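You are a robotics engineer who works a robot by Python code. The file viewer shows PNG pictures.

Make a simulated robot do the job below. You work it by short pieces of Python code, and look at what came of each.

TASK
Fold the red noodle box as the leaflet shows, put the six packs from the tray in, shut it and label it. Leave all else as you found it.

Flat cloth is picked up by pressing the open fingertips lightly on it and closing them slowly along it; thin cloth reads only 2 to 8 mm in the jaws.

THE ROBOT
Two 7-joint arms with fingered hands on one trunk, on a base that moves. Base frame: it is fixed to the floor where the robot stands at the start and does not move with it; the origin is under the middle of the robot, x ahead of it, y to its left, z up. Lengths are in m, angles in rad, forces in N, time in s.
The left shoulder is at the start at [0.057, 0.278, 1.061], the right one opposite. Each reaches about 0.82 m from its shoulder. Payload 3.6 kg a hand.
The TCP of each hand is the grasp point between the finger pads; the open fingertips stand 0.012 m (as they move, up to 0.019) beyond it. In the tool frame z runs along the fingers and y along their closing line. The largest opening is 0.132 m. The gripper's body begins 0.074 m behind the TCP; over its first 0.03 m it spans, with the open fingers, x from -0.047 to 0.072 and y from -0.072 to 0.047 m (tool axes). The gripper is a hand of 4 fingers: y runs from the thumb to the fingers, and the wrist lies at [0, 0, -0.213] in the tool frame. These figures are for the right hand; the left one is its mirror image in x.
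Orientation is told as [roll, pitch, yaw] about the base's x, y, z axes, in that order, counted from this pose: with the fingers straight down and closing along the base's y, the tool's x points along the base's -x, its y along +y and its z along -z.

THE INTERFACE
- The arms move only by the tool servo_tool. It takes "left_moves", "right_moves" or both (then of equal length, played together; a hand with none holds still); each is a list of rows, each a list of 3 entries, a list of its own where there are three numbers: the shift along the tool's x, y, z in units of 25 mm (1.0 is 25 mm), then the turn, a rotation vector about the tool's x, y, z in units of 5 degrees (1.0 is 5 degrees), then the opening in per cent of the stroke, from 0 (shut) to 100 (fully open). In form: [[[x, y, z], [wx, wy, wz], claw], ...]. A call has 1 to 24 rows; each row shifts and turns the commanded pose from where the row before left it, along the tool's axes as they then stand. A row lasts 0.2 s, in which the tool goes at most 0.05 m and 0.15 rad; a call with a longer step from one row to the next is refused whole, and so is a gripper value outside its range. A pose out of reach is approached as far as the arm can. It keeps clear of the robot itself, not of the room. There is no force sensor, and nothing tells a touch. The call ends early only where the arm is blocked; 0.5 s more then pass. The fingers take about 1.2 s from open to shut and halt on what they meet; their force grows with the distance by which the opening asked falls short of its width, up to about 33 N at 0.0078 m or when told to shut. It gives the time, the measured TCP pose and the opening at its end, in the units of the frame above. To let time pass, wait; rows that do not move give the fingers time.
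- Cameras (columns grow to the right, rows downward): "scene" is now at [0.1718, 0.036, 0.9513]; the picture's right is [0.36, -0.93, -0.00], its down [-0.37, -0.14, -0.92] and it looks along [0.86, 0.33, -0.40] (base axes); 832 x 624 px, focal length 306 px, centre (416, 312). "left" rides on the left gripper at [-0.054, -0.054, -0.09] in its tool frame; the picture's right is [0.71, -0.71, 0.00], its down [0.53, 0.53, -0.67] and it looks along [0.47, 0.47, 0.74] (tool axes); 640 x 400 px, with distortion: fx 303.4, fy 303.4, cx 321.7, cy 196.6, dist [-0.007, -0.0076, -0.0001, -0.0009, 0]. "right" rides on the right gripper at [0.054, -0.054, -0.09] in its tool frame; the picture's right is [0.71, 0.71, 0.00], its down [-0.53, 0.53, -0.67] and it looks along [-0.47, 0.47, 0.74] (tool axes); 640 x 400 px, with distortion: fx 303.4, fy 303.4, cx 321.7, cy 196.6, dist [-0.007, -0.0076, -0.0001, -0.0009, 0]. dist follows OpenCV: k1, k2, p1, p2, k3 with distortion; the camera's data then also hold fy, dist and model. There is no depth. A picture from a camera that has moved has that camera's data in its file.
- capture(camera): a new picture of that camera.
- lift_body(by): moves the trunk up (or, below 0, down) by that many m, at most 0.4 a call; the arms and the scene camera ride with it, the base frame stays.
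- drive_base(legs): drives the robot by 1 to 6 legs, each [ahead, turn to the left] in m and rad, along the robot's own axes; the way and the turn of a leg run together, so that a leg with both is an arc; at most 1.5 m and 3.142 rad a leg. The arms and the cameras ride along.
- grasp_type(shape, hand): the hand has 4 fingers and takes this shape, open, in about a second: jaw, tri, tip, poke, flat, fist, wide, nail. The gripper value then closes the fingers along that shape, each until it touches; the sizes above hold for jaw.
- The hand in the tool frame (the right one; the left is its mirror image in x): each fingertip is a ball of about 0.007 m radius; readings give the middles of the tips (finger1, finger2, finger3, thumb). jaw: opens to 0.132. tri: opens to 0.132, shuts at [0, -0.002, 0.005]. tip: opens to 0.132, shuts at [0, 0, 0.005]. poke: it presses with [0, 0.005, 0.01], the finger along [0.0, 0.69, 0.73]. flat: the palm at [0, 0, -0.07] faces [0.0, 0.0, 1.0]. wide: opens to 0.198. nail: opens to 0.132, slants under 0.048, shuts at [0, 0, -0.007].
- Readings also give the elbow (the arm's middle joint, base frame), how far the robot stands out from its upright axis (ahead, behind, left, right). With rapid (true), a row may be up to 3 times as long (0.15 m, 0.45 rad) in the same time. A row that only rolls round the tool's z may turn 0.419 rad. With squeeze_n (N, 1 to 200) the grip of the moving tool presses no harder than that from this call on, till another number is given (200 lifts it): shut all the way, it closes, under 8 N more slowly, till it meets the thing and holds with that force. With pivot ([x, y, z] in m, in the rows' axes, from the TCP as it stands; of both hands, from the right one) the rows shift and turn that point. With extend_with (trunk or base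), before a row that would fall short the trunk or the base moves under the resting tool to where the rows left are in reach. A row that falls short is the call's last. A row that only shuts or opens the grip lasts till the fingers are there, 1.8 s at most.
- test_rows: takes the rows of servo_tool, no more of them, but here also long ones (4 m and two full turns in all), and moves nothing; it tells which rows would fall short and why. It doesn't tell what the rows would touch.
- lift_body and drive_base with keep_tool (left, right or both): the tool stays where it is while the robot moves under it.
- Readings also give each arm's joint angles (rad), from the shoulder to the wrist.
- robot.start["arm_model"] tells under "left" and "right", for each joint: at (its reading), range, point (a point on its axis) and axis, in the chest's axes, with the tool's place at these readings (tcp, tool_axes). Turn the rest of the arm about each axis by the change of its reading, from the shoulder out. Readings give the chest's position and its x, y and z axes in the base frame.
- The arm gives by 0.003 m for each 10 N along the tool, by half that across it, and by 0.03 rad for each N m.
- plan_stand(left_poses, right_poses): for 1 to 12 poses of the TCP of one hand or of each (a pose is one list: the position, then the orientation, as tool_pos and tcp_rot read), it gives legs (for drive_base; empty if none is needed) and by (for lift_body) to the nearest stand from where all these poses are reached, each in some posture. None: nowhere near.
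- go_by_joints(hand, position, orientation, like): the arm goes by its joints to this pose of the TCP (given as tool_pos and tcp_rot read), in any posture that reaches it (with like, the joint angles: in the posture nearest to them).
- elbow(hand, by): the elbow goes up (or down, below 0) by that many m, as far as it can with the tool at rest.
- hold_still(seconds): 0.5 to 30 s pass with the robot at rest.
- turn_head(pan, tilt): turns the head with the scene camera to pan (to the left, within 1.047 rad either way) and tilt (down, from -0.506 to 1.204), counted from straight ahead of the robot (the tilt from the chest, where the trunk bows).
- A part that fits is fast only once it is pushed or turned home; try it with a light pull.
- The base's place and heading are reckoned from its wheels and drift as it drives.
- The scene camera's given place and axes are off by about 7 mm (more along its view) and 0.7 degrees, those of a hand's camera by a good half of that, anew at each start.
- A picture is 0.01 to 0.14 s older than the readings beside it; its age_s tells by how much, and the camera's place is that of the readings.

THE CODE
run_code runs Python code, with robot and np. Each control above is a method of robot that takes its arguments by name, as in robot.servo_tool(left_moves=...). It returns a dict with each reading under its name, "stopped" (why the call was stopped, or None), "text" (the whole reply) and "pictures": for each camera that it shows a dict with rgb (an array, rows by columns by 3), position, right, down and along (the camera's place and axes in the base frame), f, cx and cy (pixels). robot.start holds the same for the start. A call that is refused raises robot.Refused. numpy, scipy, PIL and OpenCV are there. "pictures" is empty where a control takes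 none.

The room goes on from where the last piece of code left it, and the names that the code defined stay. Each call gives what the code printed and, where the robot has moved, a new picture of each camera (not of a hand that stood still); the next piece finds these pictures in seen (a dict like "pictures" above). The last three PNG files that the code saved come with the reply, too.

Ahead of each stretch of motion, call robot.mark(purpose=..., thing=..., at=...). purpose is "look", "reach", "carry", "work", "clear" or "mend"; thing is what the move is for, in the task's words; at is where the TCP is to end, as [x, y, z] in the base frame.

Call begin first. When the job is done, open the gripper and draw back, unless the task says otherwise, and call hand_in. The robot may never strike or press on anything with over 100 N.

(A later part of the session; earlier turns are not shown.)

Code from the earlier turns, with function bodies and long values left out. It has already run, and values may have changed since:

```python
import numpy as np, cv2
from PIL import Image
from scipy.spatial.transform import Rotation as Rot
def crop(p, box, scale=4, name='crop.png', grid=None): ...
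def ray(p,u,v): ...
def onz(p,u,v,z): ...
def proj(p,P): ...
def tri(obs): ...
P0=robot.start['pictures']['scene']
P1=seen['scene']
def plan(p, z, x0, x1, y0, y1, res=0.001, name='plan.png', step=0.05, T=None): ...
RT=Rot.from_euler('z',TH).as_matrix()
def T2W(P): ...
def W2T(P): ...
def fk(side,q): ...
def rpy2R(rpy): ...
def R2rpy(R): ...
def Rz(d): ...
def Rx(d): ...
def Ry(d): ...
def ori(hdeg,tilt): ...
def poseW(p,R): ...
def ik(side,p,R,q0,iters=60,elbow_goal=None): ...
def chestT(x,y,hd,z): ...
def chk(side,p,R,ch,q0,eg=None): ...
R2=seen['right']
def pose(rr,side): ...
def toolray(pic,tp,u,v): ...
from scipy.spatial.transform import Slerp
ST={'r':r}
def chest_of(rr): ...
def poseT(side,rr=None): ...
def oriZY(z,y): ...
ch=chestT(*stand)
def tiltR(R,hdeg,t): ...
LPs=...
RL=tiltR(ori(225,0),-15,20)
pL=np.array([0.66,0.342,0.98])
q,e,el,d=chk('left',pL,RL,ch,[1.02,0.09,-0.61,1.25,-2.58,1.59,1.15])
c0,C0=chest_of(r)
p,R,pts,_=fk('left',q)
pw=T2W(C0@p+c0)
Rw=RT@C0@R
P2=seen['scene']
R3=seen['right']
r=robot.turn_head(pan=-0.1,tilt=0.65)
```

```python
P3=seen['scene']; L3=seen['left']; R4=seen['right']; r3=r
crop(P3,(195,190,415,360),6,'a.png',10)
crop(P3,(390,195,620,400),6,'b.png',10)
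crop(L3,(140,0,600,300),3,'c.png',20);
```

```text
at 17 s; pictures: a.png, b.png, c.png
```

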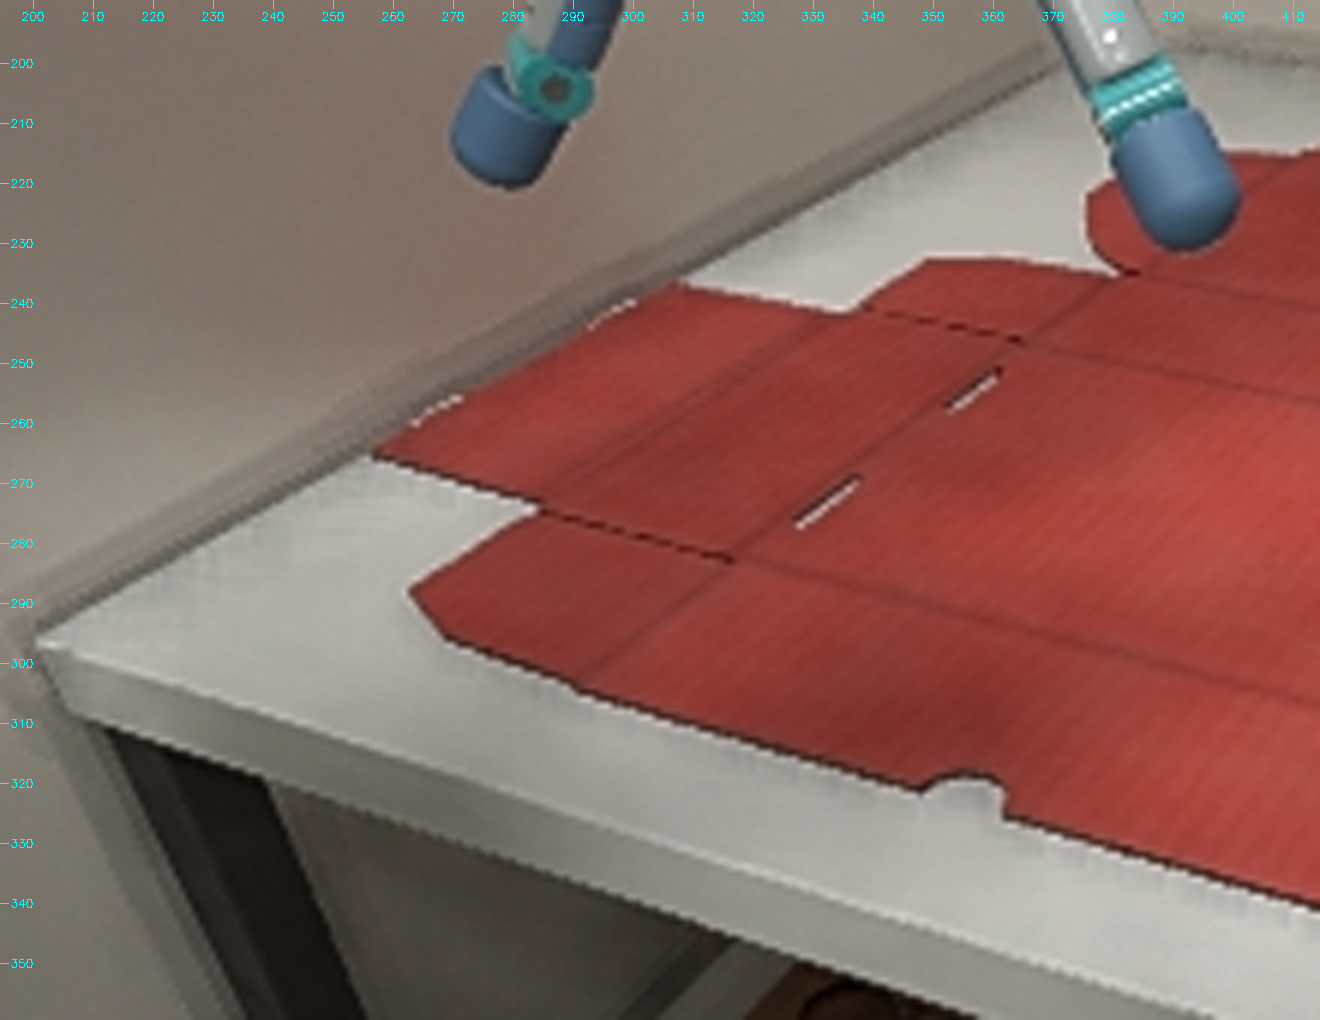

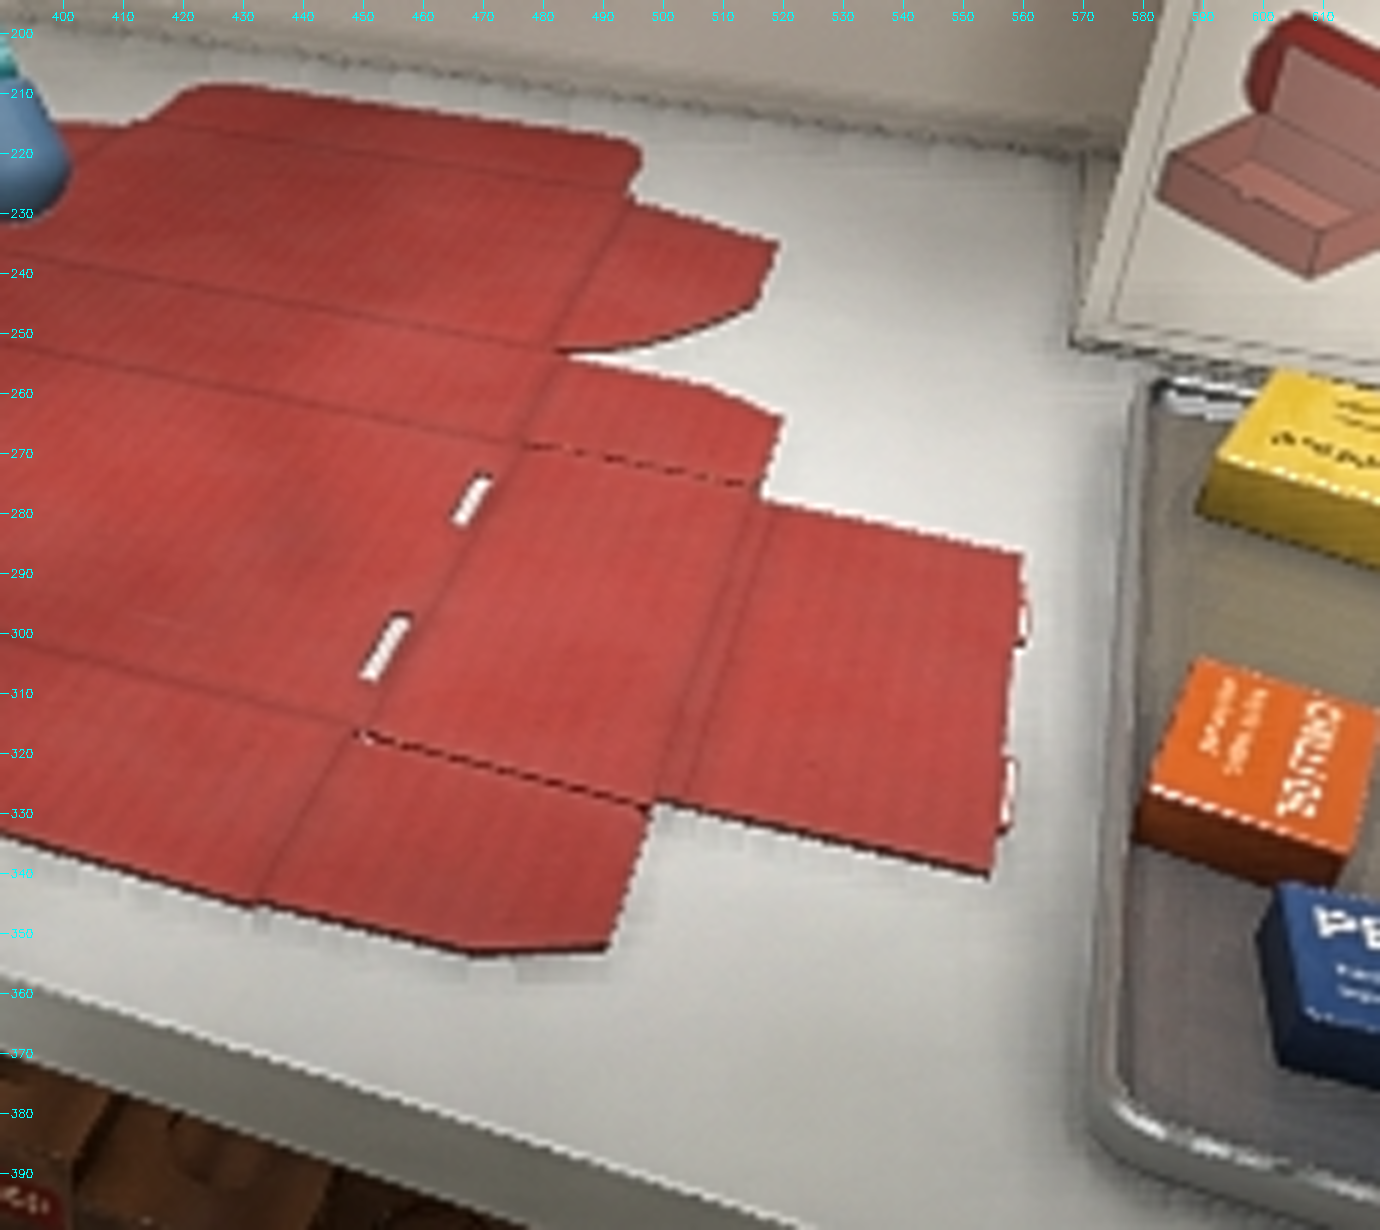

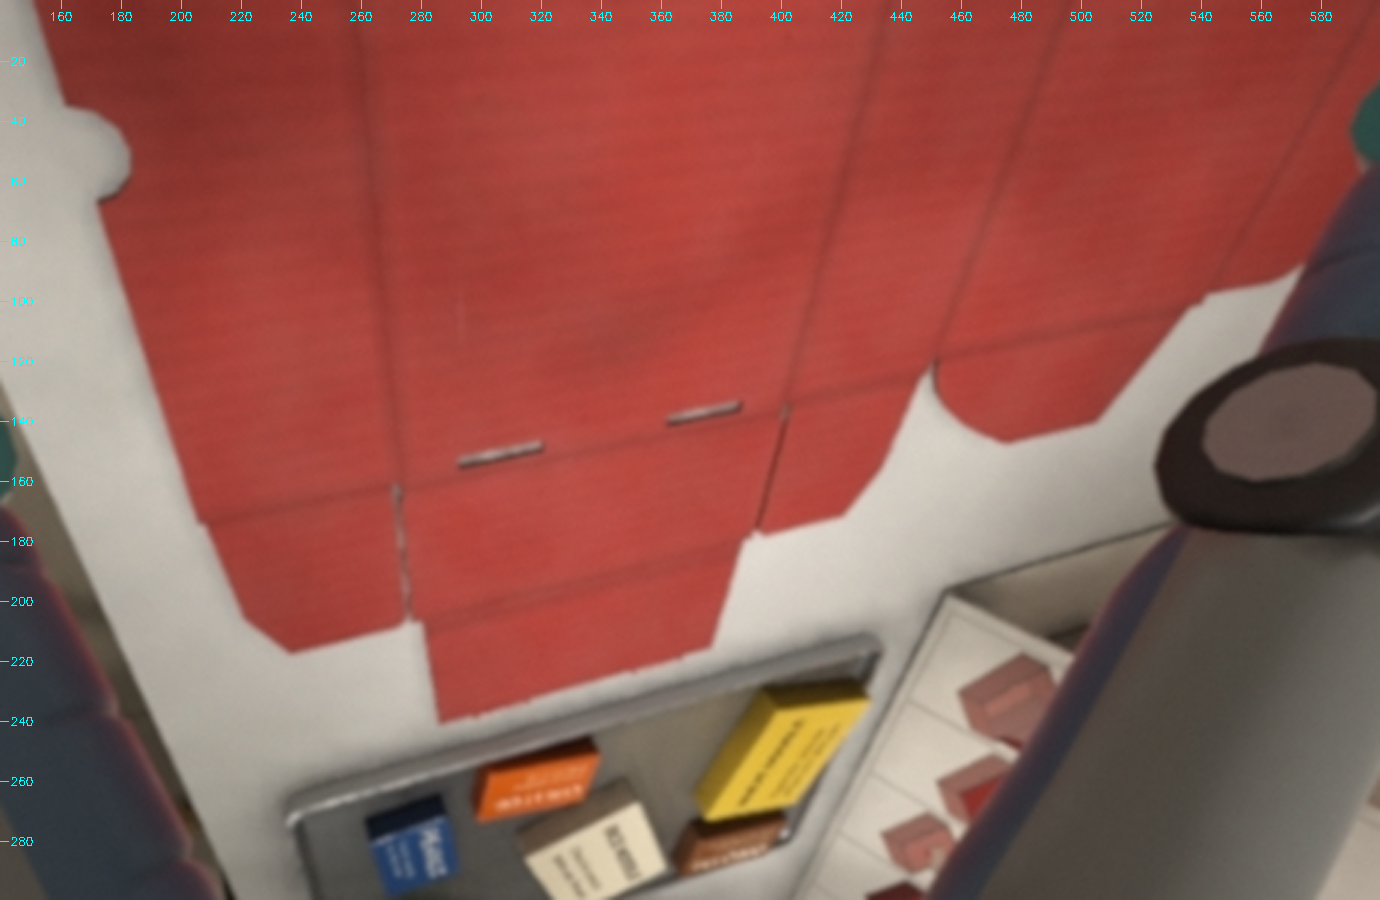

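```python
crop(R4,(50,0,350,250),5,'a.png',10)
crop(P3,(260,110,460,240),6,'b.png',10)
crop(P2,(305,160,495,285),7,'c.png',10)
for rr,P in [(r3,P3)]:
    p,R=pose(rr,'left'); print(proj(P,p+np.array(rr['left_fingertips'])@R.T)); print(proj(R4,p+np.array(rr['left_fingertips'])@R.T))
pl2=np.array([0.5507, 0.0134, 1.1253]); Rl2=rpy2R([-0.208, 0.31, 1.815]); tips2=pl2+np.array([[-0.102, -0.0004, -0.0155], [0.0006, 0.102, -0.0148], [0.1019, -0.0002, -0.0149], [-0.0006, -0.1048, -0.0189]])@Rl2.T
print(proj(P2,tips2),proj(R3,tips2))
```

```text
[[277.8358 218.2807]
 [390.7901 228.9688]
 [439.0017 145.6007]
 [335.8889 144.5098]]
[[289.6024 220.51  ]
 [252.0726 152.194 ]
 [146.7953 201.9681]
 [208.1426 264.3321]]
[[323.2673 255.9876]
 [429.709  272.4233]
 [478.0824 194.6441]
 [381.285  189.9168]] [[289.0202 220.5862]
 [251.5307 152.1618]
 [147.7131 201.0778]
 [207.3538 263.4664]]
at 17 s; pictures: a.png, b.png, c.png
```

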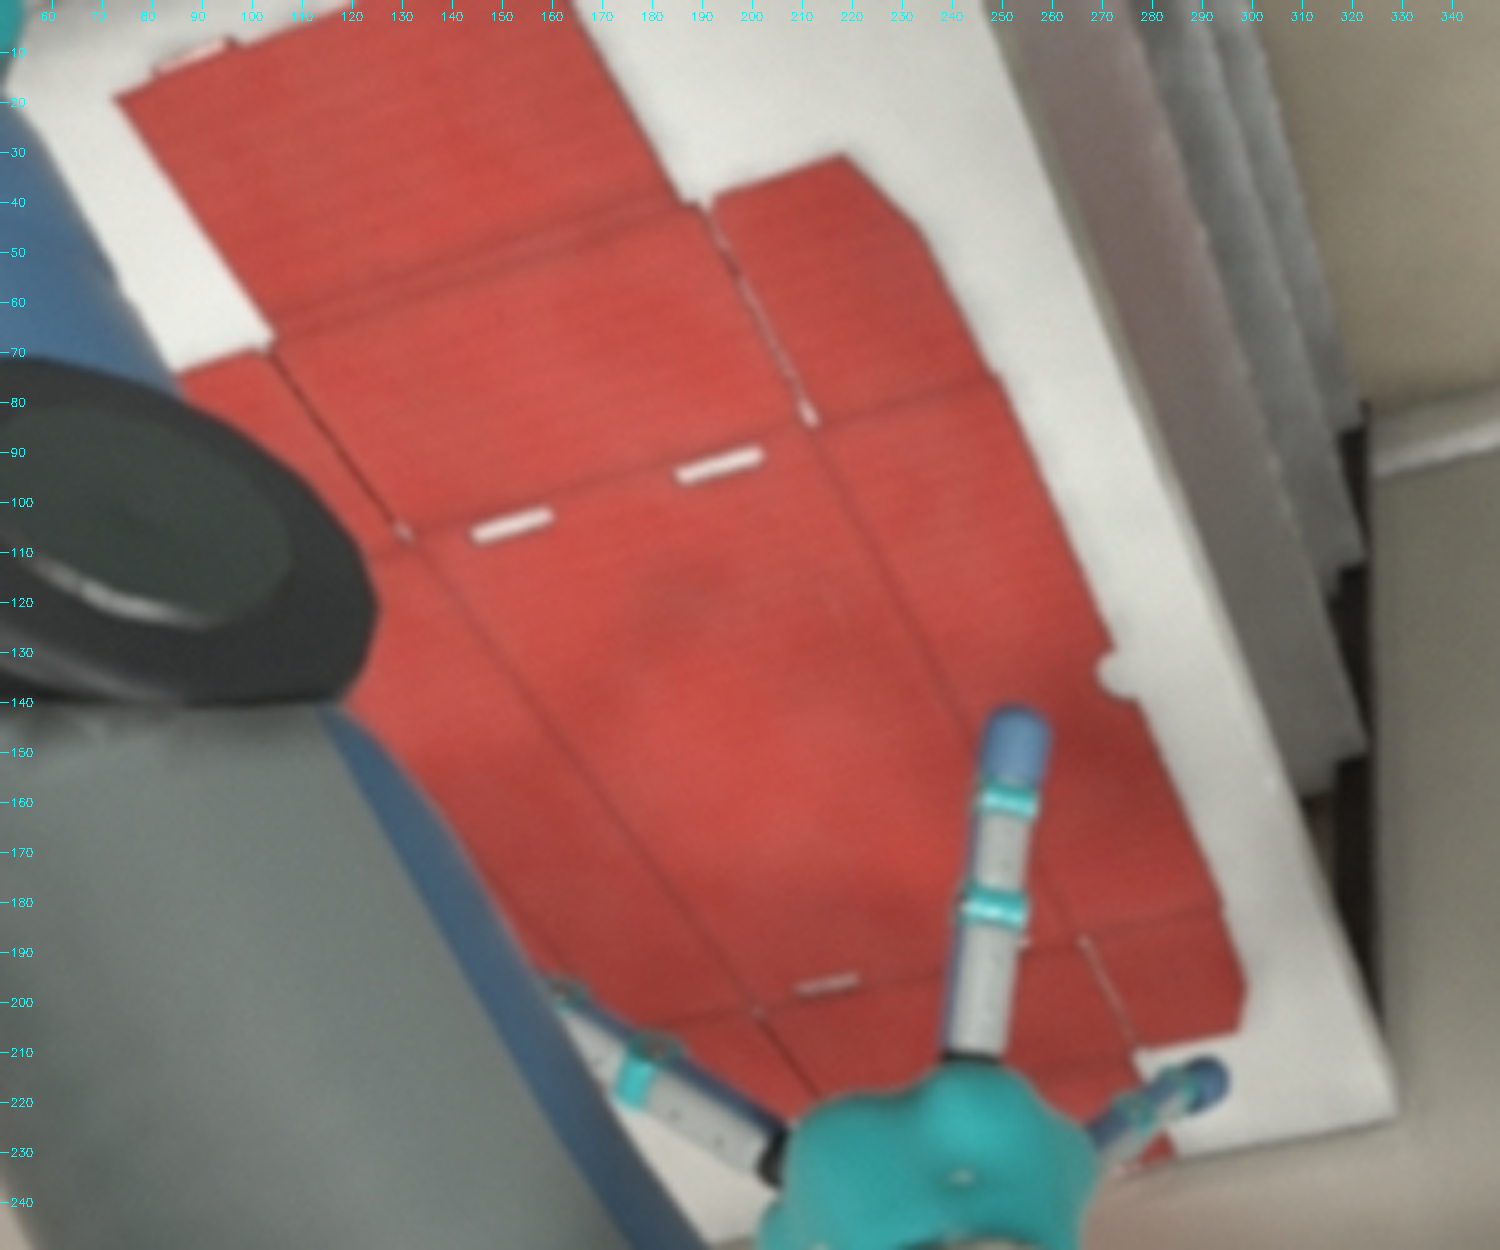

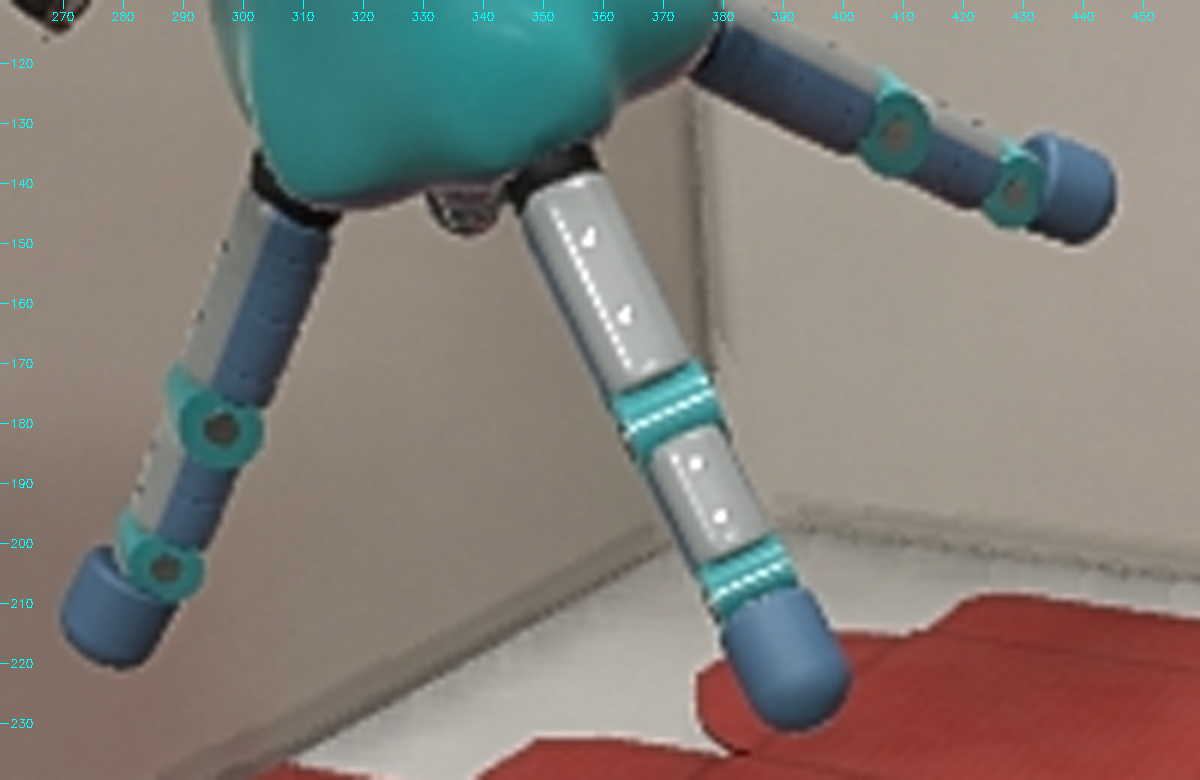

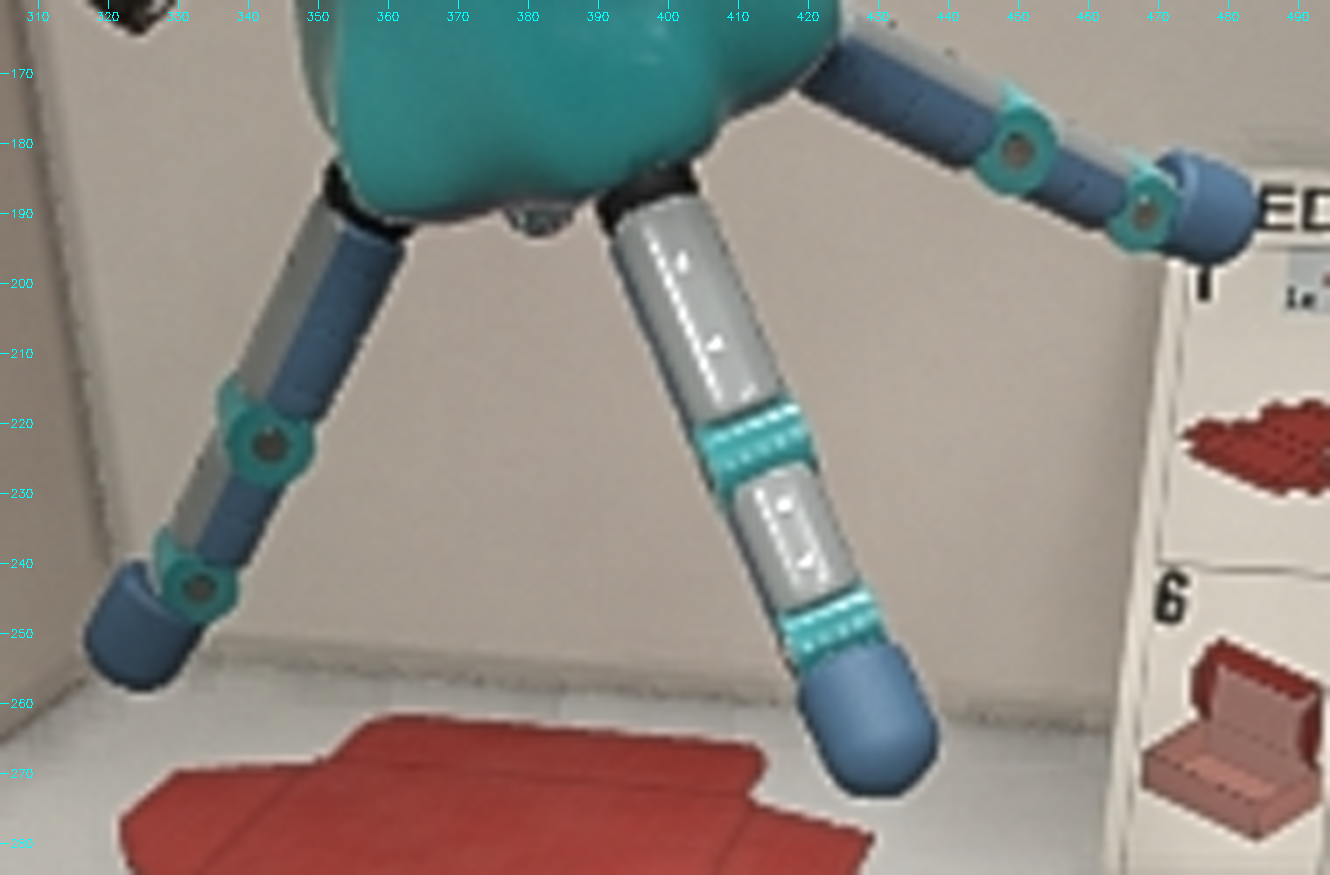

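```python
from scipy.optimize import least_squares
OBS={}
OBS['P3']=dict(tFL=(200.5,296.7),LWf=(256.5,265.2),LWb=(307.2,236.3),LFe=(262.5,288.2),LFe2=(268.8,295.3),nL=(347.5,321.2),nR=(361.8,325.5),bFL=(317,282.8),bBL=(364.8,246.2),sLb=(357,254.5),LBe=(349,232.7),
 RWf=(554.7,340.5),RWb=(560.2,286.8),RFe=(490.8,352.2),RFe2=(468.3,353.2),RBe=(520.3,263.8),RBe2=(508.2,258.8),Df=(519.5,234.8),Df2=(515.3,245.3),sRf=(453.8,302),sRb=(468.3,277.5),bFR=(449.2,316.7),bBR=(476.5,268.3),V=(481.7,252.7))
OBS['L3']=dict(nL=(161.5,34.8),nR=(171.8,66.8),RWf=(285.8,240.8),RWb=(376.5,214.8),RFe=(236.5,217.5),RFe2=(220.5,205.5),RBe=(421.2,171.2),RBe2=(433.8,155.2),Df=(505.5,140.2),Df2=(474.5,147.2),sRf=(306.5,151.2),sRb=(374.2,137.2),bFR=(271.8,161.8),bBR=(401.5,135.5),V=(450.8,119.5))
OBS['R4']=dict(RWb=(71.9,18.7),RFe=(218.5,29.9),RFe2=(233.7,45.5),sRf=(193.5,92.5),sRb=(151.9,104.5),bFR=(212.3,84.7),bBR=(131.7,107.5),nR=(272.7,129.5),nL=(277.3,139.5),bFL=(265.9,187.1),bBL=(200.9,201.5),sLb=(214.9,196.3),LFe=(297.3,205.7),LFe2=(299.1,197.1),tFL=(328.7,222.1),LWf=(284.9,230.1))
OBS['P1']=dict(tFL=(192.1,348.7),LWf=(231.7,319.9),LWb=(267.7,293.3),LFe=(241.5,337.3),LFe2=(249.5,342.5),nL=(310.1,352.5),nR=(319.9,354.1),RWf=(444.9,348.5),RWb=(452.3,314.1),RFe=(405.5,360.3),RBe=(428.5,300.5),Df=(429.7,278.7),sRf=(382.3,332.1),sRb=(392.3,313.9),sLb=(309.9,304.7),tFR=(724.3,432))
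OBS['P0']=dict(tFL=(307.5,238),RWf=(601.6,258.9),RWb=(608.4,244.1),RFe=(542.3,259.7),RBe=(570.2,236.6),Df=(570.2,227.7),LWf=(347.5,230.7),LFe=(353.5,237.2))
OBS['R2']=dict(RWf=(100+290/3-.5,60+199/3-.5),RWb=(100+168/3-.5,60+277/3-.5),RFe=(100+410/3-.5,60+233/3-.5),RBe=(100+194/3-.5,60+367/3-.5),Df=(100+114/3-.5,60+442/3-.5),sRf=(100+394/3-.5,60+344/3-.5),sRb=(100+327/3-.5,60+383/3-.5))
PICS=dict(P3=(P3,'scene',1),L3=(L3,'left',1),R4=(R4,'right',1),P1=(P1,'scene',0),P0=(P0,'scene',0),R2=(R2,'right',0),P2=(P2,'scene',0))
p_,R_=pose(r3,'left'); tips3=p_+np.array(r3['left_fingertips'])@R_.T
TIPOBS=[('P3',tips3[0],(278.5,212.3)),('P3',tips3[1],(391.7,222)),('P3',tips3[2],(437.2,141.2)),('P2',tips2[0],(324.2,250.4)),('P2',tips2[1],(429.1,264.1)),('P2',tips2[2],(476.6,189.2)),('R4',tips3[1],(252.9,147.5)),('R4',tips3[0],(290.5,215.9))]
def corr(p,c,base=None):
    A=np.stack([p['right'],p['down'],p['along']],1); pos=np.array(p['position'])+A@c[:3]; A=A@Rot.from_rotvec(c[3:]).as_matrix()
    if base is not None:
        B=Rot.from_euler('z',base[2]).as_matrix(); pos=B@pos+[base[0],base[1],0]; A=B@A
    q=dict(p); q.update(position=pos,right=A[:,0],down=A[:,1],along=A[:,2]); return q
names=sorted({k for o in OBS.values() for k in o})
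def init(n):
    for k,o in OBS.items():
        if n in o: return onz(PICS[k][0],*o[n],0.843)[:2]
x0=np.r_[np.zeros(21),0.843,np.concatenate([init(n) for n in names])]
def unpack(x): return dict(scene=x[0:6],left=x[6:12],right=x[12:18]),x[18:21],x[21],{n:np.r_[x[22+2*i:24+2*i],x[21]-(0.002 if n[0]=='t' else 0)] for i,n in enumerate(names)}
def resid(x):
    C,b,z,PT=unpack(x); out=[]
    for k,o in OBS.items():
        p,cam,ep=PICS[k]; q=corr(p,C[cam],b if ep==0 else None)
        out.append((proj(q,[PT[n] for n in o])-np.array(list(o.values()))).ravel()/0.6)
    for k,X,uv in TIPOBS:
        p,cam,ep=PICS[k]; out.append((proj(corr(p,C[cam]),X)[0]-uv)/1.5)
    out+= [C['scene']/np.r_[.004,.004,.007,[.008]*3],C['left']/np.r_[.0025,.0025,.004,[.0045]*3],C['right']/np.r_[.0025,.0025,.004,[.0045]*3],b/[.01,.01,.02]]
    return np.concatenate(out)
sol=least_squares(resid,x0,loss='soft_l1'); CAL,b,z,PT=unpack(sol.x)
cov=np.linalg.inv(sol.jac.T@sol.jac)
print(CAL,b,z,np.sqrt(np.diag(cov))[:22],np.sqrt(np.mean(sol.fun**2)))
d=PT['tFL']-PT['tFR']; print('TH',np.arctan2(d[1],d[0])-np.pi/2)
for n in names: print(n,W2T(PT[n]))
print(sol.fun[-37:-21])
```

```text
{'scene': array([-0.003 ,  0.01  , -0.0017,  0.0079,  0.0088,  0.005 ]), 'left': array([-0.0046, -0.003 , -0.004 ,  0.001 , -0.0021, -0.0016]), 'right': array([-0.0005,  0.0008, -0.0019, -0.0113,  0.0004, -0.0029])} [-0.002  -0.0008  0.0024] 0.8394081391217731 [0.0014 0.001  0.0012 0.002  0.0033 0.0019 0.0017 0.0018 0.0013 0.0037 0.0039 0.0027 0.0016 0.0018 0.0016 0.0031 0.0027 0.0031 0.001  0.0018 0.0023 0.001 ] 0.5375854021350776
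TH -0.22372506552204174
Df [1.0117 0.1716 0.8394]
Df2 [0.9538 0.1727 0.8394]
LBe [0.8739 0.5257 0.8394]
LFe [0.621  0.5276 0.8394]
LFe2 [0.6086 0.5024 0.8394]
LWb [0.821  0.5989 0.8394]
LWf [0.6777 0.5987 0.8394]
RBe [0.8712 0.1518 0.8394]
RBe2 [0.8839 0.1761 0.8394]
RFe [0.6174 0.1538 0.8394]
RFe2 [0.6048 0.1793 0.8394]
RWb [0.814  0.0804 0.8394]
RWf [0.6721 0.0821 0.8394]
V [0.8906 0.2293 0.8394]
bBL [0.8258 0.4566 0.8394]
bBR [0.8225 0.222  0.8394]
bFL [0.6688 0.4565 0.8394]
bFR [0.6664 0.224  0.8394]
nL [0.6018 0.3524 0.8394]
nR [0.6017 0.3303 0.8394]
sLb [0.7869 0.4513 0.8394]
sRb [0.7853 0.2275 0.8394]
sRf [0.7042 0.2282 0.8394]
tFL [0.5662 0.6028 0.8374]
tFR [ 0.5564 -0.3626  0.8374]
[-0.4636  0.383  -0.4823 -0.204   0.3767 -0.0522 -0.7394  0.2579  0.4072  0.5927  0.0131  0.4023 -0.1458  0.359  -0.4187  0.3109]
at 17 s; pictures: none, as the robot has not moved
```

```python
TH=-0.2245; RT=Rot.from_euler('z',TH).as_matrix()
ZC=0.8394; ZT=0.8375
def cam(p,name):
    "calibrated picture, in the T frame"
    q=corr(p,CAL[name])
    for k in ['position','right','down','along']: q[k]=W2T(q[k])
    return q
for n in names: print(n,W2T(PT[n])[:2],end='; ')
cP3=cam(P3,'scene'); cL3=cam(L3,'left'); cR4=cam(R4,'right')
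plan(cP3,ZC,0.55,1.12,0.05,0.63,0.0005,'a.png',0.05)
plan(cL3,ZC,0.55,1.12,0.05,0.43,0.0005,'b.png',0.05)
print()
# wall: skirting top/back line and wall corner
for u,v in [(305,505),(195,620)]: print('skirt',onz(cP3,u,v,0),onz(cP3,u,v,0.08))
crop(P3,(170,440,370,624),5,'c.png',10);
```

```text
Df [1.0098 0.1825]; Df2 [0.9519 0.183 ]; LBe [0.8682 0.5352]; LFe [0.6153 0.5343]; LFe2 [0.6031 0.5089]; LWb [0.8144 0.6077]; LWf [0.6712 0.606 ]; RBe [0.8695 0.1612]; RBe2 [0.8819 0.1857]; RFe [0.6157 0.1605]; RFe2 [0.6028 0.1858]; RWb [0.8131 0.0892]; RWf [0.6712 0.0894]; V [0.8881 0.2389]; bBL [0.8208 0.4656]; bBR [0.8201 0.2309]; bFL [0.6638 0.4637]; bFR [0.6639 0.2312]; nL [0.5979 0.3588]; nR [0.5981 0.3368]; sLb [0.782  0.4598]; sRb [0.7828 0.236 ]; sRf [0.7017 0.2358]; tFL [0.5596 0.6089]; tFR [ 0.5603 -0.3566]; 
skirt [0.5722 0.6385 0.    ] [0.5544 0.6023 0.08  ]
skirt [0.2444 0.7199 0.    ] [0.2503 0.6778 0.08  ]
at 17 s; pictures: a.png, b.png, c.png
```

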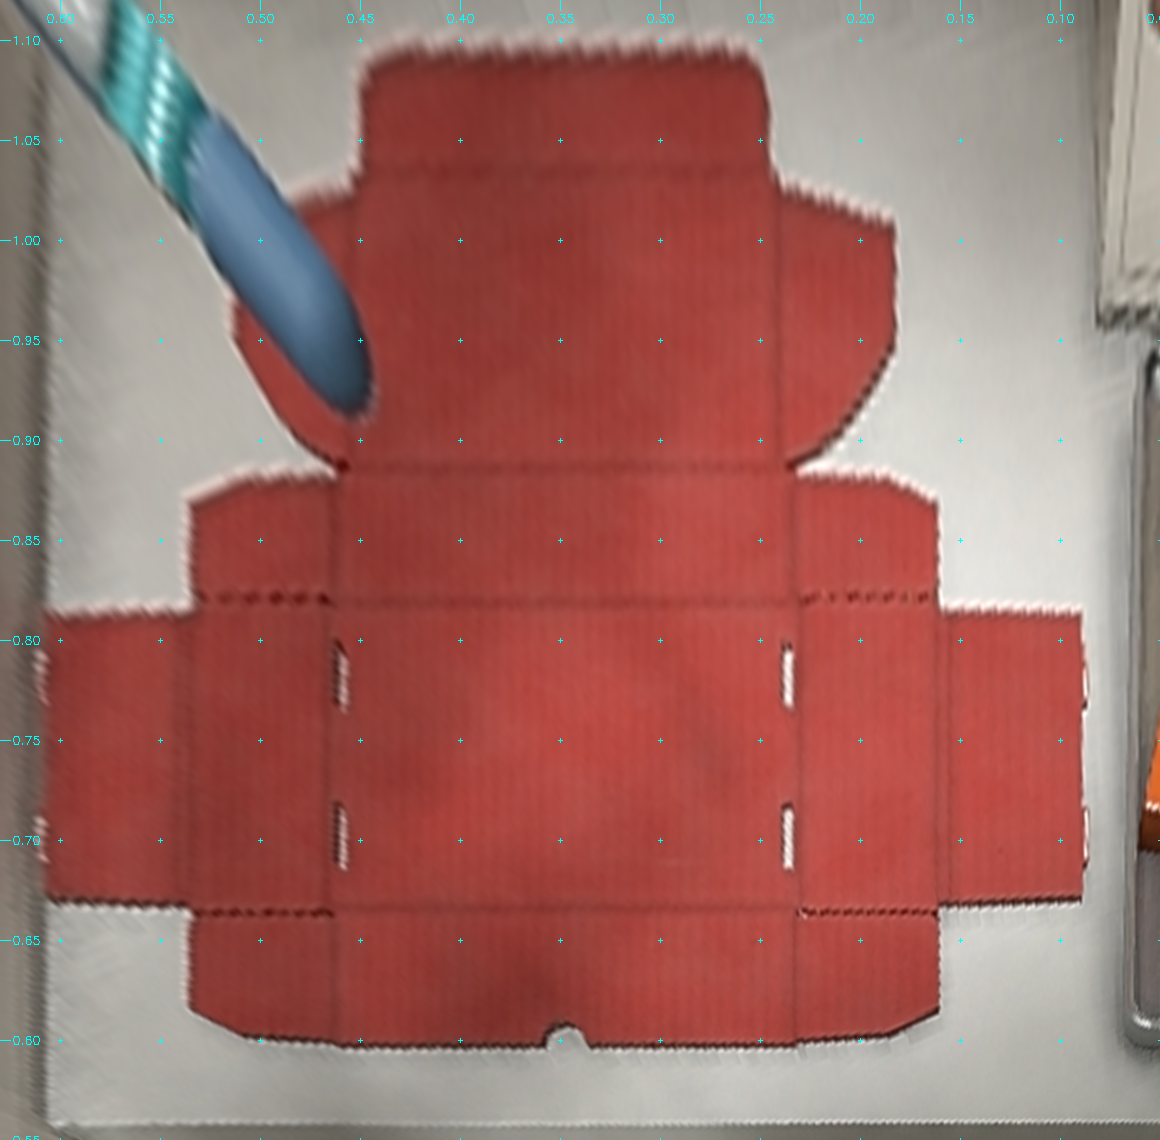

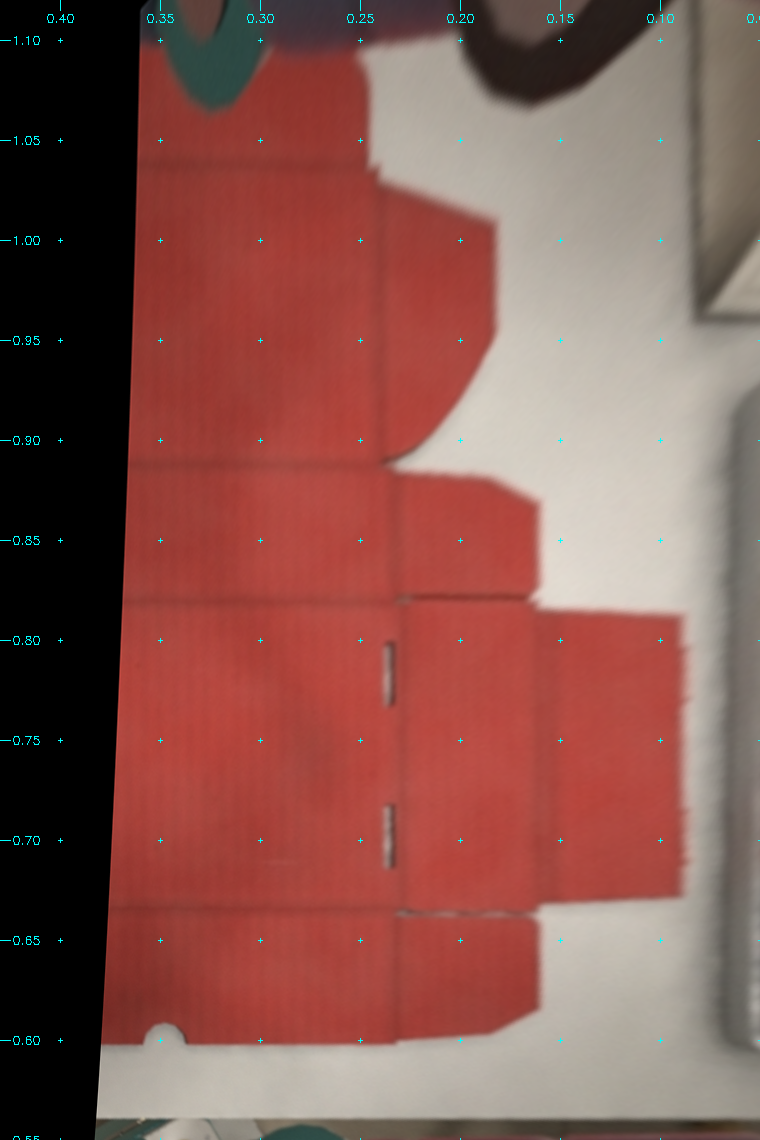

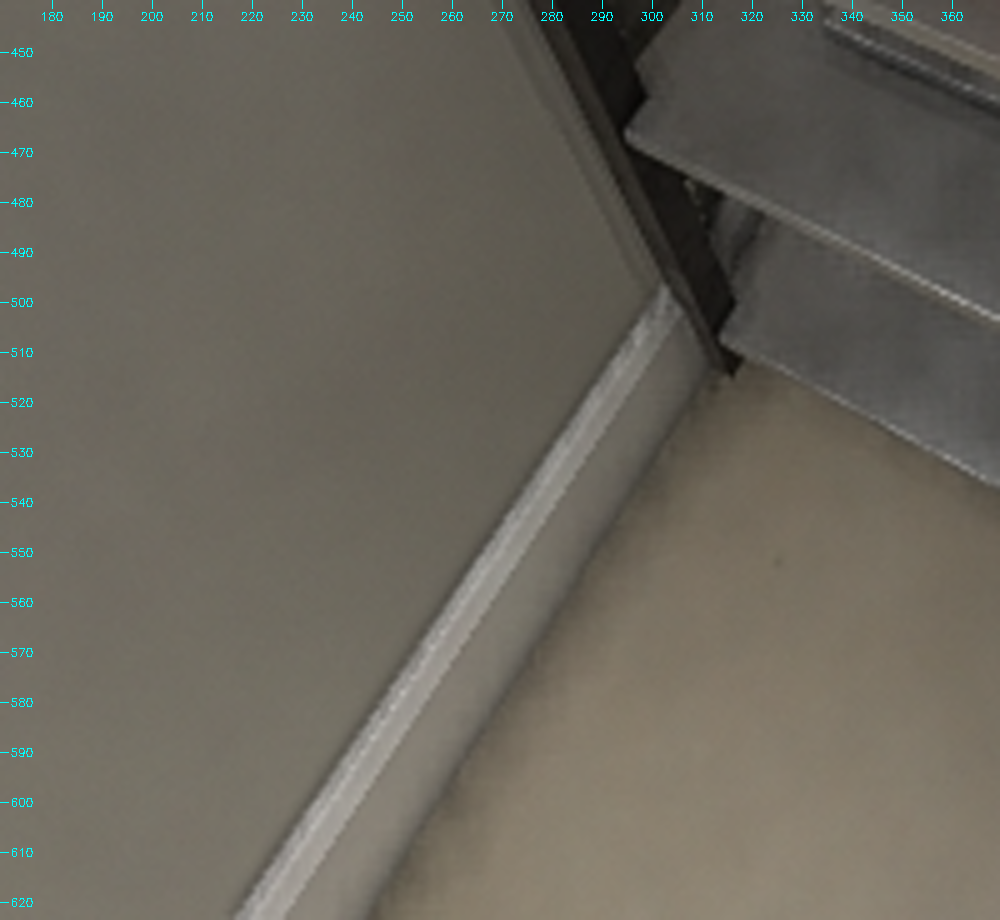

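```python
from scipy.interpolate import PchipInterpolator
from matplotlib.path import Path as MPath
print('skirt foot',onz(cP3,243,623,0),onz(cP3,310,515,0))
A_=0.0765; B_=0.1187; H_=0.068
def mir(poly): return [(x,-y) for x,y in poly][::-1]
# name: (parent, hinge point, hinge axis (positive = fold up), polygon)
PAN={'base':(None,None,None,[(-A_,-B_),(A_,-B_),(A_,B_),(-A_,B_)]),
 'front':('base',(-A_,0),(0,1),[(-A_,-.1158),(-A_,.1158),(-.1445,.1158),(-.1445,-.1158)]),
 'back':('base',(A_,0),(0,-1),[(A_,-.1158),(.1455,-.1158),(.1455,.1158),(A_,.1158)]),
 'lid':('back',(.1455,0),(0,-1),[(.1455,-.1075),(.2945,-.1075),(.2945,.1075),(.1455,.1075)]),
 'tuck':('lid',(.2945,0),(0,-1),[(.2945,-.102),(.34,-.101),(.3535,-.09),(.3535,.09),(.34,.101),(.2945,.102)])}
for sd,sg in [('L',1),('R',-1)]:
    f=(lambda p:p) if sg>0 else mir
    PAN['ef'+sd]=('front',(0,sg*.1158),(sg,0),f([(-.08,.1158),(-.08,.187),(-.127,.187),(-.1397,.162),(-.1425,.1158)]))
    PAN['eb'+sd]=('back',(0,sg*.1158),(sg,0),f([(.08,.1158),(.1425,.1158),(.1397,.162),(.127,.187),(.08,.187)]))
    PAN['d'+sd]=('lid',(0,sg*.1075),(sg,0),f([(.147,.1075),(.287,.1075),(.2675,.165),(.21,.165),(.178,.148),(.155,.127)]))
    PAN['o'+sd]=('base',(0,sg*B_),(sg,0),f([(-.077,B_),(.077,B_),(.077,.1868),(-.077,.1868)]))
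    PAN['s'+sd]=('o'+sd,(0,sg*.1868),(sg,0),f([(-.074,.1868),(.074,.1868),(.074,.193),(-.074,.193)]))
    PAN['i'+sd]=('s'+sd,(0,sg*.193),(sg,0),f([(-.074,.193),(.074,.193),(.071,.2587),(-.071,.2587)]))
PPTS={}
for n,(pa,hp,ax,poly) in PAN.items():
    P=np.array(poly); g=np.stack(np.meshgrid(np.arange(P[:,0].min(),P[:,0].max(),.005),np.arange(P[:,1].min(),P[:,1].max(),.005)),-1).reshape(-1,2)
    g=g[MPath(P).contains_points(g)]
    e=np.concatenate([np.linspace(P[i],P[(i+1)%len(P)],int(np.linalg.norm(P[i]-P[(i+1)%len(P)])/.003)+2) for i in range(len(P))])
    g=np.vstack([g,e]); PPTS[n]=np.c_[g,np.zeros(len(g))]
BOX=dict(x=0.7425,y=0.3478,yaw=0.0)
def frames(bx):
    F={}; R0=Rz(bx['yaw'])@Ry(bx.get('pitch',0))@Rx(bx.get('roll',0)); F['base']=(R0,np.array([bx['x'],bx['y'],ZT+0.001+bx.get('dz',0)]))
    for n,(pa,hp,ax,poly) in PAN.items():
        if pa is None: continue
        Rp,tp_=F[pa]; h=np.array([*hp,0.]); Rh=Rot.from_rotvec(np.array([*ax,0.])*np.radians(bx.get(n,0))).as_matrix()
        F[n]=(Rp@Rh,tp_+Rp@(h-Rh@h))
    return F
def bpt(bx,n,x,y,z=0.): R,t=frames(bx)[n]; return R@np.array([x,y,z])+t
def tipz(rad): return 0.005 if rad<=0.073 else -0.076+np.sqrt(0.089**2-(rad-0.037)**2)
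FD={'f1':np.array([1.,0,0]),'f2':np.array([0,1.,0]),'f3':np.array([-1.,0,0]),'th':np.array([0,-1.,0])}
def fdir(side,f): d=FD[f].copy(); d[0]*=(1 if side=='right' else -1); return d
def tip(side,f,rad): return fdir(side,f)*rad+[0,0,tipz(rad)]
def knuck(rad):
    b=np.array([0.037,-0.076]); t=np.array([rad,tipz(rad)])
    if rad>0.08: return b+(t-b)*0.046/0.089, b+(t-b)*0.074/0.089
    dj=t-[0,0.015]; d=dj-b; L=min(np.linalg.norm(d),0.0739); u=d/np.linalg.norm(d); a=(0.046**2-0.028**2+L*L)/(2*L); h=np.sqrt(max(0.046**2-a*a,0))
    return b+u*a+h*np.array([u[1],-u[0]]), dj
def caps(side,rad):
    out=[]; k,dj=knuck(rad); Z=np.array([0,0,1.])
    for f in FD:
        d=fdir(side,f); b=d*0.037-0.076*Z; K=d*k[0]+k[1]*Z; D=d*dj[0]+dj[1]*Z
        out+=[(f+'p',b,K,0.0095),(f+'m',K,D,0.0085),(f+'t',D,tip(side,f,rad),0.0075)]
    sx=1 if side=='right' else -1
    out+=[('cam',np.array([sx*.056,-.056,-.092]),np.array([sx*.064,-.064,-.108]),0.017),('wrist',-0.13*Z,-0.17*Z,0.035),('wristb',-0.205*Z,-0.22*Z,0.055)]
    for f in FD: out.append(('palm',fdir(side,f)*.03-0.089*Z,fdir(side,f)*.02-0.115*Z,0.018))
    out.append(('palm',-0.1*Z,-0.11*Z,0.03))
    return out
def segd(P,a,b):
    d=b-a; t=np.clip((P-a)@d/(d@d),0,1); return np.linalg.norm(P-a-t[:,None]*d,axis=1)
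def envd(P):
    def boxd(lo,hi): q=np.maximum(np.array(lo)-P,P-np.array(hi)); return np.linalg.norm(np.maximum(q,0),axis=1)+np.minimum(q.max(1),0)
    return {'table':boxd([0.56,-0.357,ZT-0.025],[1.14,0.61,ZT]),'wall':0.628-P[:,1],'tray':boxd([0.585,-0.17,ZT],[0.945,0.07,ZT+0.016]),'packs':boxd([0.61,-0.15,ZT],[0.93,0.052,ZT+ENV['packs']]),
      'leaflet':boxd([0.955,-0.37,ZT],[1.14,0.085,1.11]),'dispenser':boxd([0.68,-0.36,ZT],[0.85,-0.21,ZT+0.085])}
ENV={'packs':0.032}
def clear(side,p,R,rad,bx=None,other=None,lim=0.012):
    res={}; F=frames(bx) if bx else {}
    for nm,a,b,rr in caps(side,rad):
        a=p+R@a; b=p+R@b
        for n,(Rn,tn) in F.items():
            d=segd(PPTS[n]@Rn.T+tn,a,b).min()-rr-0.001
            if d<lim: res[(nm,n)]=min(d,res.get((nm,n),1))
        S=np.linspace(a,b,6)
        for n,d in envd(S).items():
            d=d.min()-rr
            if d<lim: res[(nm,n)]=min(d,res.get((nm,n),1))
        if other:
            os_,op,oR,orad=other
            for n2,a2,b2,r2 in caps(os_,orad):
                d=segd(S,op+oR@a2,op+oR@b2).min()-rr-r2
                if d<lim+0.01: res[(nm,'o_'+n2)]=min(d,res.get((nm,'o_'+n2),1))
    return ' '.join('%s/%s:%.0f'%(k[0],k[1],v*1000) for k,v in sorted(res.items(),key=lambda kv:kv[1])[:7])
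def overlay(cp,bx=None,hands=(),box=None,scale=3,name='ov.png',pts=(),only=None):
    h,w=cp['rgb'].shape[:2]; box=box or (0,0,w,h); im=crop(cp,box,scale,name,20)
    def px(P): return ((proj(cp,P)-box[:2]+0.5)*scale)
    def front(P): return (np.atleast_2d(P)-cp['position'])@cp['along']>0.02
    if bx:
        for n,(Rn,tn) in frames(bx).items():
            if only and n not in only: continue
            P=np.array(PAN[n][3]); P=np.c_[P,np.zeros(len(P))]@Rn.T+tn
            if front(P).all(): cv2.polylines(im,[np.round(px(P)*16).astype(np.int32)],True,(0,255,0),1,cv2.LINE_AA,4)
    for side,p,R,rad in hands:
        for nm,a,b,rr in caps(side,rad):
            P=np.array([p+R@a,p+R@b])
            if front(P).all() and nm[0] in 'ft': cv2.polylines(im,[np.round(px(P)*16).astype(np.int32)],False,(255,255,0),1,cv2.LINE_AA,4)
    for P in pts:
        u=px(P)[0]; cv2.drawMarker(im,(int(round(u[0])),int(round(u[1]))),(255,0,255),cv2.MARKER_CROSS,12,1)
    Image.fromarray(im).save(name)
STROKE={'left':0.198,'right':0.198}
def r2g(side,rad): return float(np.clip((rad-0.007)*2/STROKE[side]*100,0,100))
CMD={s:(*poseT(s),0.106) for s in ['left','right']}
def sample(keys,v=0.16,w=0.6,gr=0.05,n=None,ease=True):
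    "keys: (p,R,rad[,speed]) from the start on; gives the poses of the rows"
    cost=[0]
    for a,b in zip(keys[:-1],keys[1:]):
        vv=b[3] if len(b)>3 else v
        cost.append(cost[-1]+max(np.linalg.norm(np.array(b[0])-a[0])/vv,np.linalg.norm(Rot.from_matrix(a[1].T@b[1]).as_rotvec())/w,abs(a[2]-b[2])/gr,1e-3))
    cost=np.array(cost); T=cost[-1]; n=n or max(2,int(np.ceil(T/0.2+(1.2 if ease else 0))))
    wgt=np.ones(n)
    if ease and n>=5: wgt[0]=wgt[-1]=0.5; wgt[1]=wgt[-2]=0.9
    s=np.minimum(np.cumsum(wgt)/wgt.sum()*T,T)
    P=PchipInterpolator(cost,np.array([k[0] for k in keys],float))(s); Rs=Slerp(cost,Rot.from_matrix([k[1] for k in keys]))(s).as_matrix(); G=np.interp(s,cost,[k[2] for k in keys])
    return list(zip(P,Rs,G))
def torows(side,start,path):
    p,R=start[:2]; rows=[]
    for p2,R2,g in path:
        rows.append([[float(x) for x in R.T@(p2-p)/0.025],[float(x) for x in np.degrees(Rot.from_matrix(R.T@R2).as_rotvec())/5],r2g(side,g)]); p,R=p2,R2
    return rows
def predict(side,path,every=3):
    ch=chest_of(ST['r']); q=np.array(ST['r'][side+'_joint angles']); out=[]
    for i,(p,R,g) in enumerate(path):
        q,e,el,d=chk(side,p,R,ch,q)
        if i%every==0 or i==len(path)-1 or e>0.002: print(side[0],i,p.round(3),q.round(2),'err %.4f d %.3f'%(e,d),el.round(2))
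def test(**paths):
    return robot.test_rows(**{s+'_moves':torows(s,CMD[s],p[:24]) for s,p in paths.items()})['text']
def tipsT(side,rr=None):
    rr=rr or ST['r']; p,R=poseT(side,rr); return p+np.array(rr[side+'_fingertips'])@R.T
def status(sides=('left','right')):
    rr=ST['r']
    for s in sides:
        p,R=poseT(s); print(s,'p',p,'dev mm',((p-CMD[s][0])*1000).round(1),'rot dev deg',np.degrees(Rot.from_matrix(R@CMD[s][1].T).as_rotvec()).round(2),'open',rr[s+'_opening'],'elbow',W2T(rr[s+'_elbow']).round(3),'q',np.round(rr[s+'_joint angles'],2))
LOG=[]
def run(squeeze=None,quiet=False,**paths):
    n=max(len(p) for p in paths.values()); paths={s:list(p)+[p[-1]]*(n-len(p)) for s,p in paths.items()}
    k=int(np.ceil(n/24)); m=int(np.ceil(n/k))
    for i in range(0,n,m):
        kw={s+'_moves':torows(s,CMD[s],p[i:i+m]) for s,p in paths.items()}
        if squeeze: kw['squeeze_n']=squeeze
        rr=robot.servo_tool(**kw); ST['r']=rr; LOG.append(rr)
        for s,p in paths.items(): CMD[s]=p[i:i+m][-1]
        if rr['stopped']:
            print('STOPPED',rr['stopped']); status(paths.keys())
            for s in paths: CMD[s]=(*poseT(s),CMD[s][2])
            return False
    if not quiet: status(paths.keys())
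    return True
def mark(purpose,thing,p): robot.mark(purpose=purpose,thing=thing,at=[round(float(v),4) for v in T2W(p)])
def at(side,f,P,R,rad,*v):
    "key with fingertip f (or the mean of several) at P"
    off=np.mean([tip(side,x,rad) for x in (f if isinstance(f,(list,tuple)) else [f])],0); return (np.array(P,float)-R@off,R,rad,*v)
overlay(cP3,BOX,[('left',*CMD['left'])],(200,100,600,380),3,'a.png')
RLd=tiltR(ori(225,0),0,16)
for f in FD: print(f,RLd@tip('left',f,0.018))
kL=[CMD['left'],at('left',['f1','f2'],[0.678,0.348,0.90],RLd,0.018),at('left',['f1','f2'],[0.678,0.348,ZC+0.007+0.005],RLd,0.018,0.07)]
pathL=sample(kL); predict('left',pathL); print(test(left=pathL))
```

```text
Traceback (most recent call last):
  File "code22", line 3, in <module>
    from matplotlib.path import Path as MPath
ModuleNotFoundError: No module named 'matplotlib'
at 17 s; pictures: none, as the robot has not moved
```

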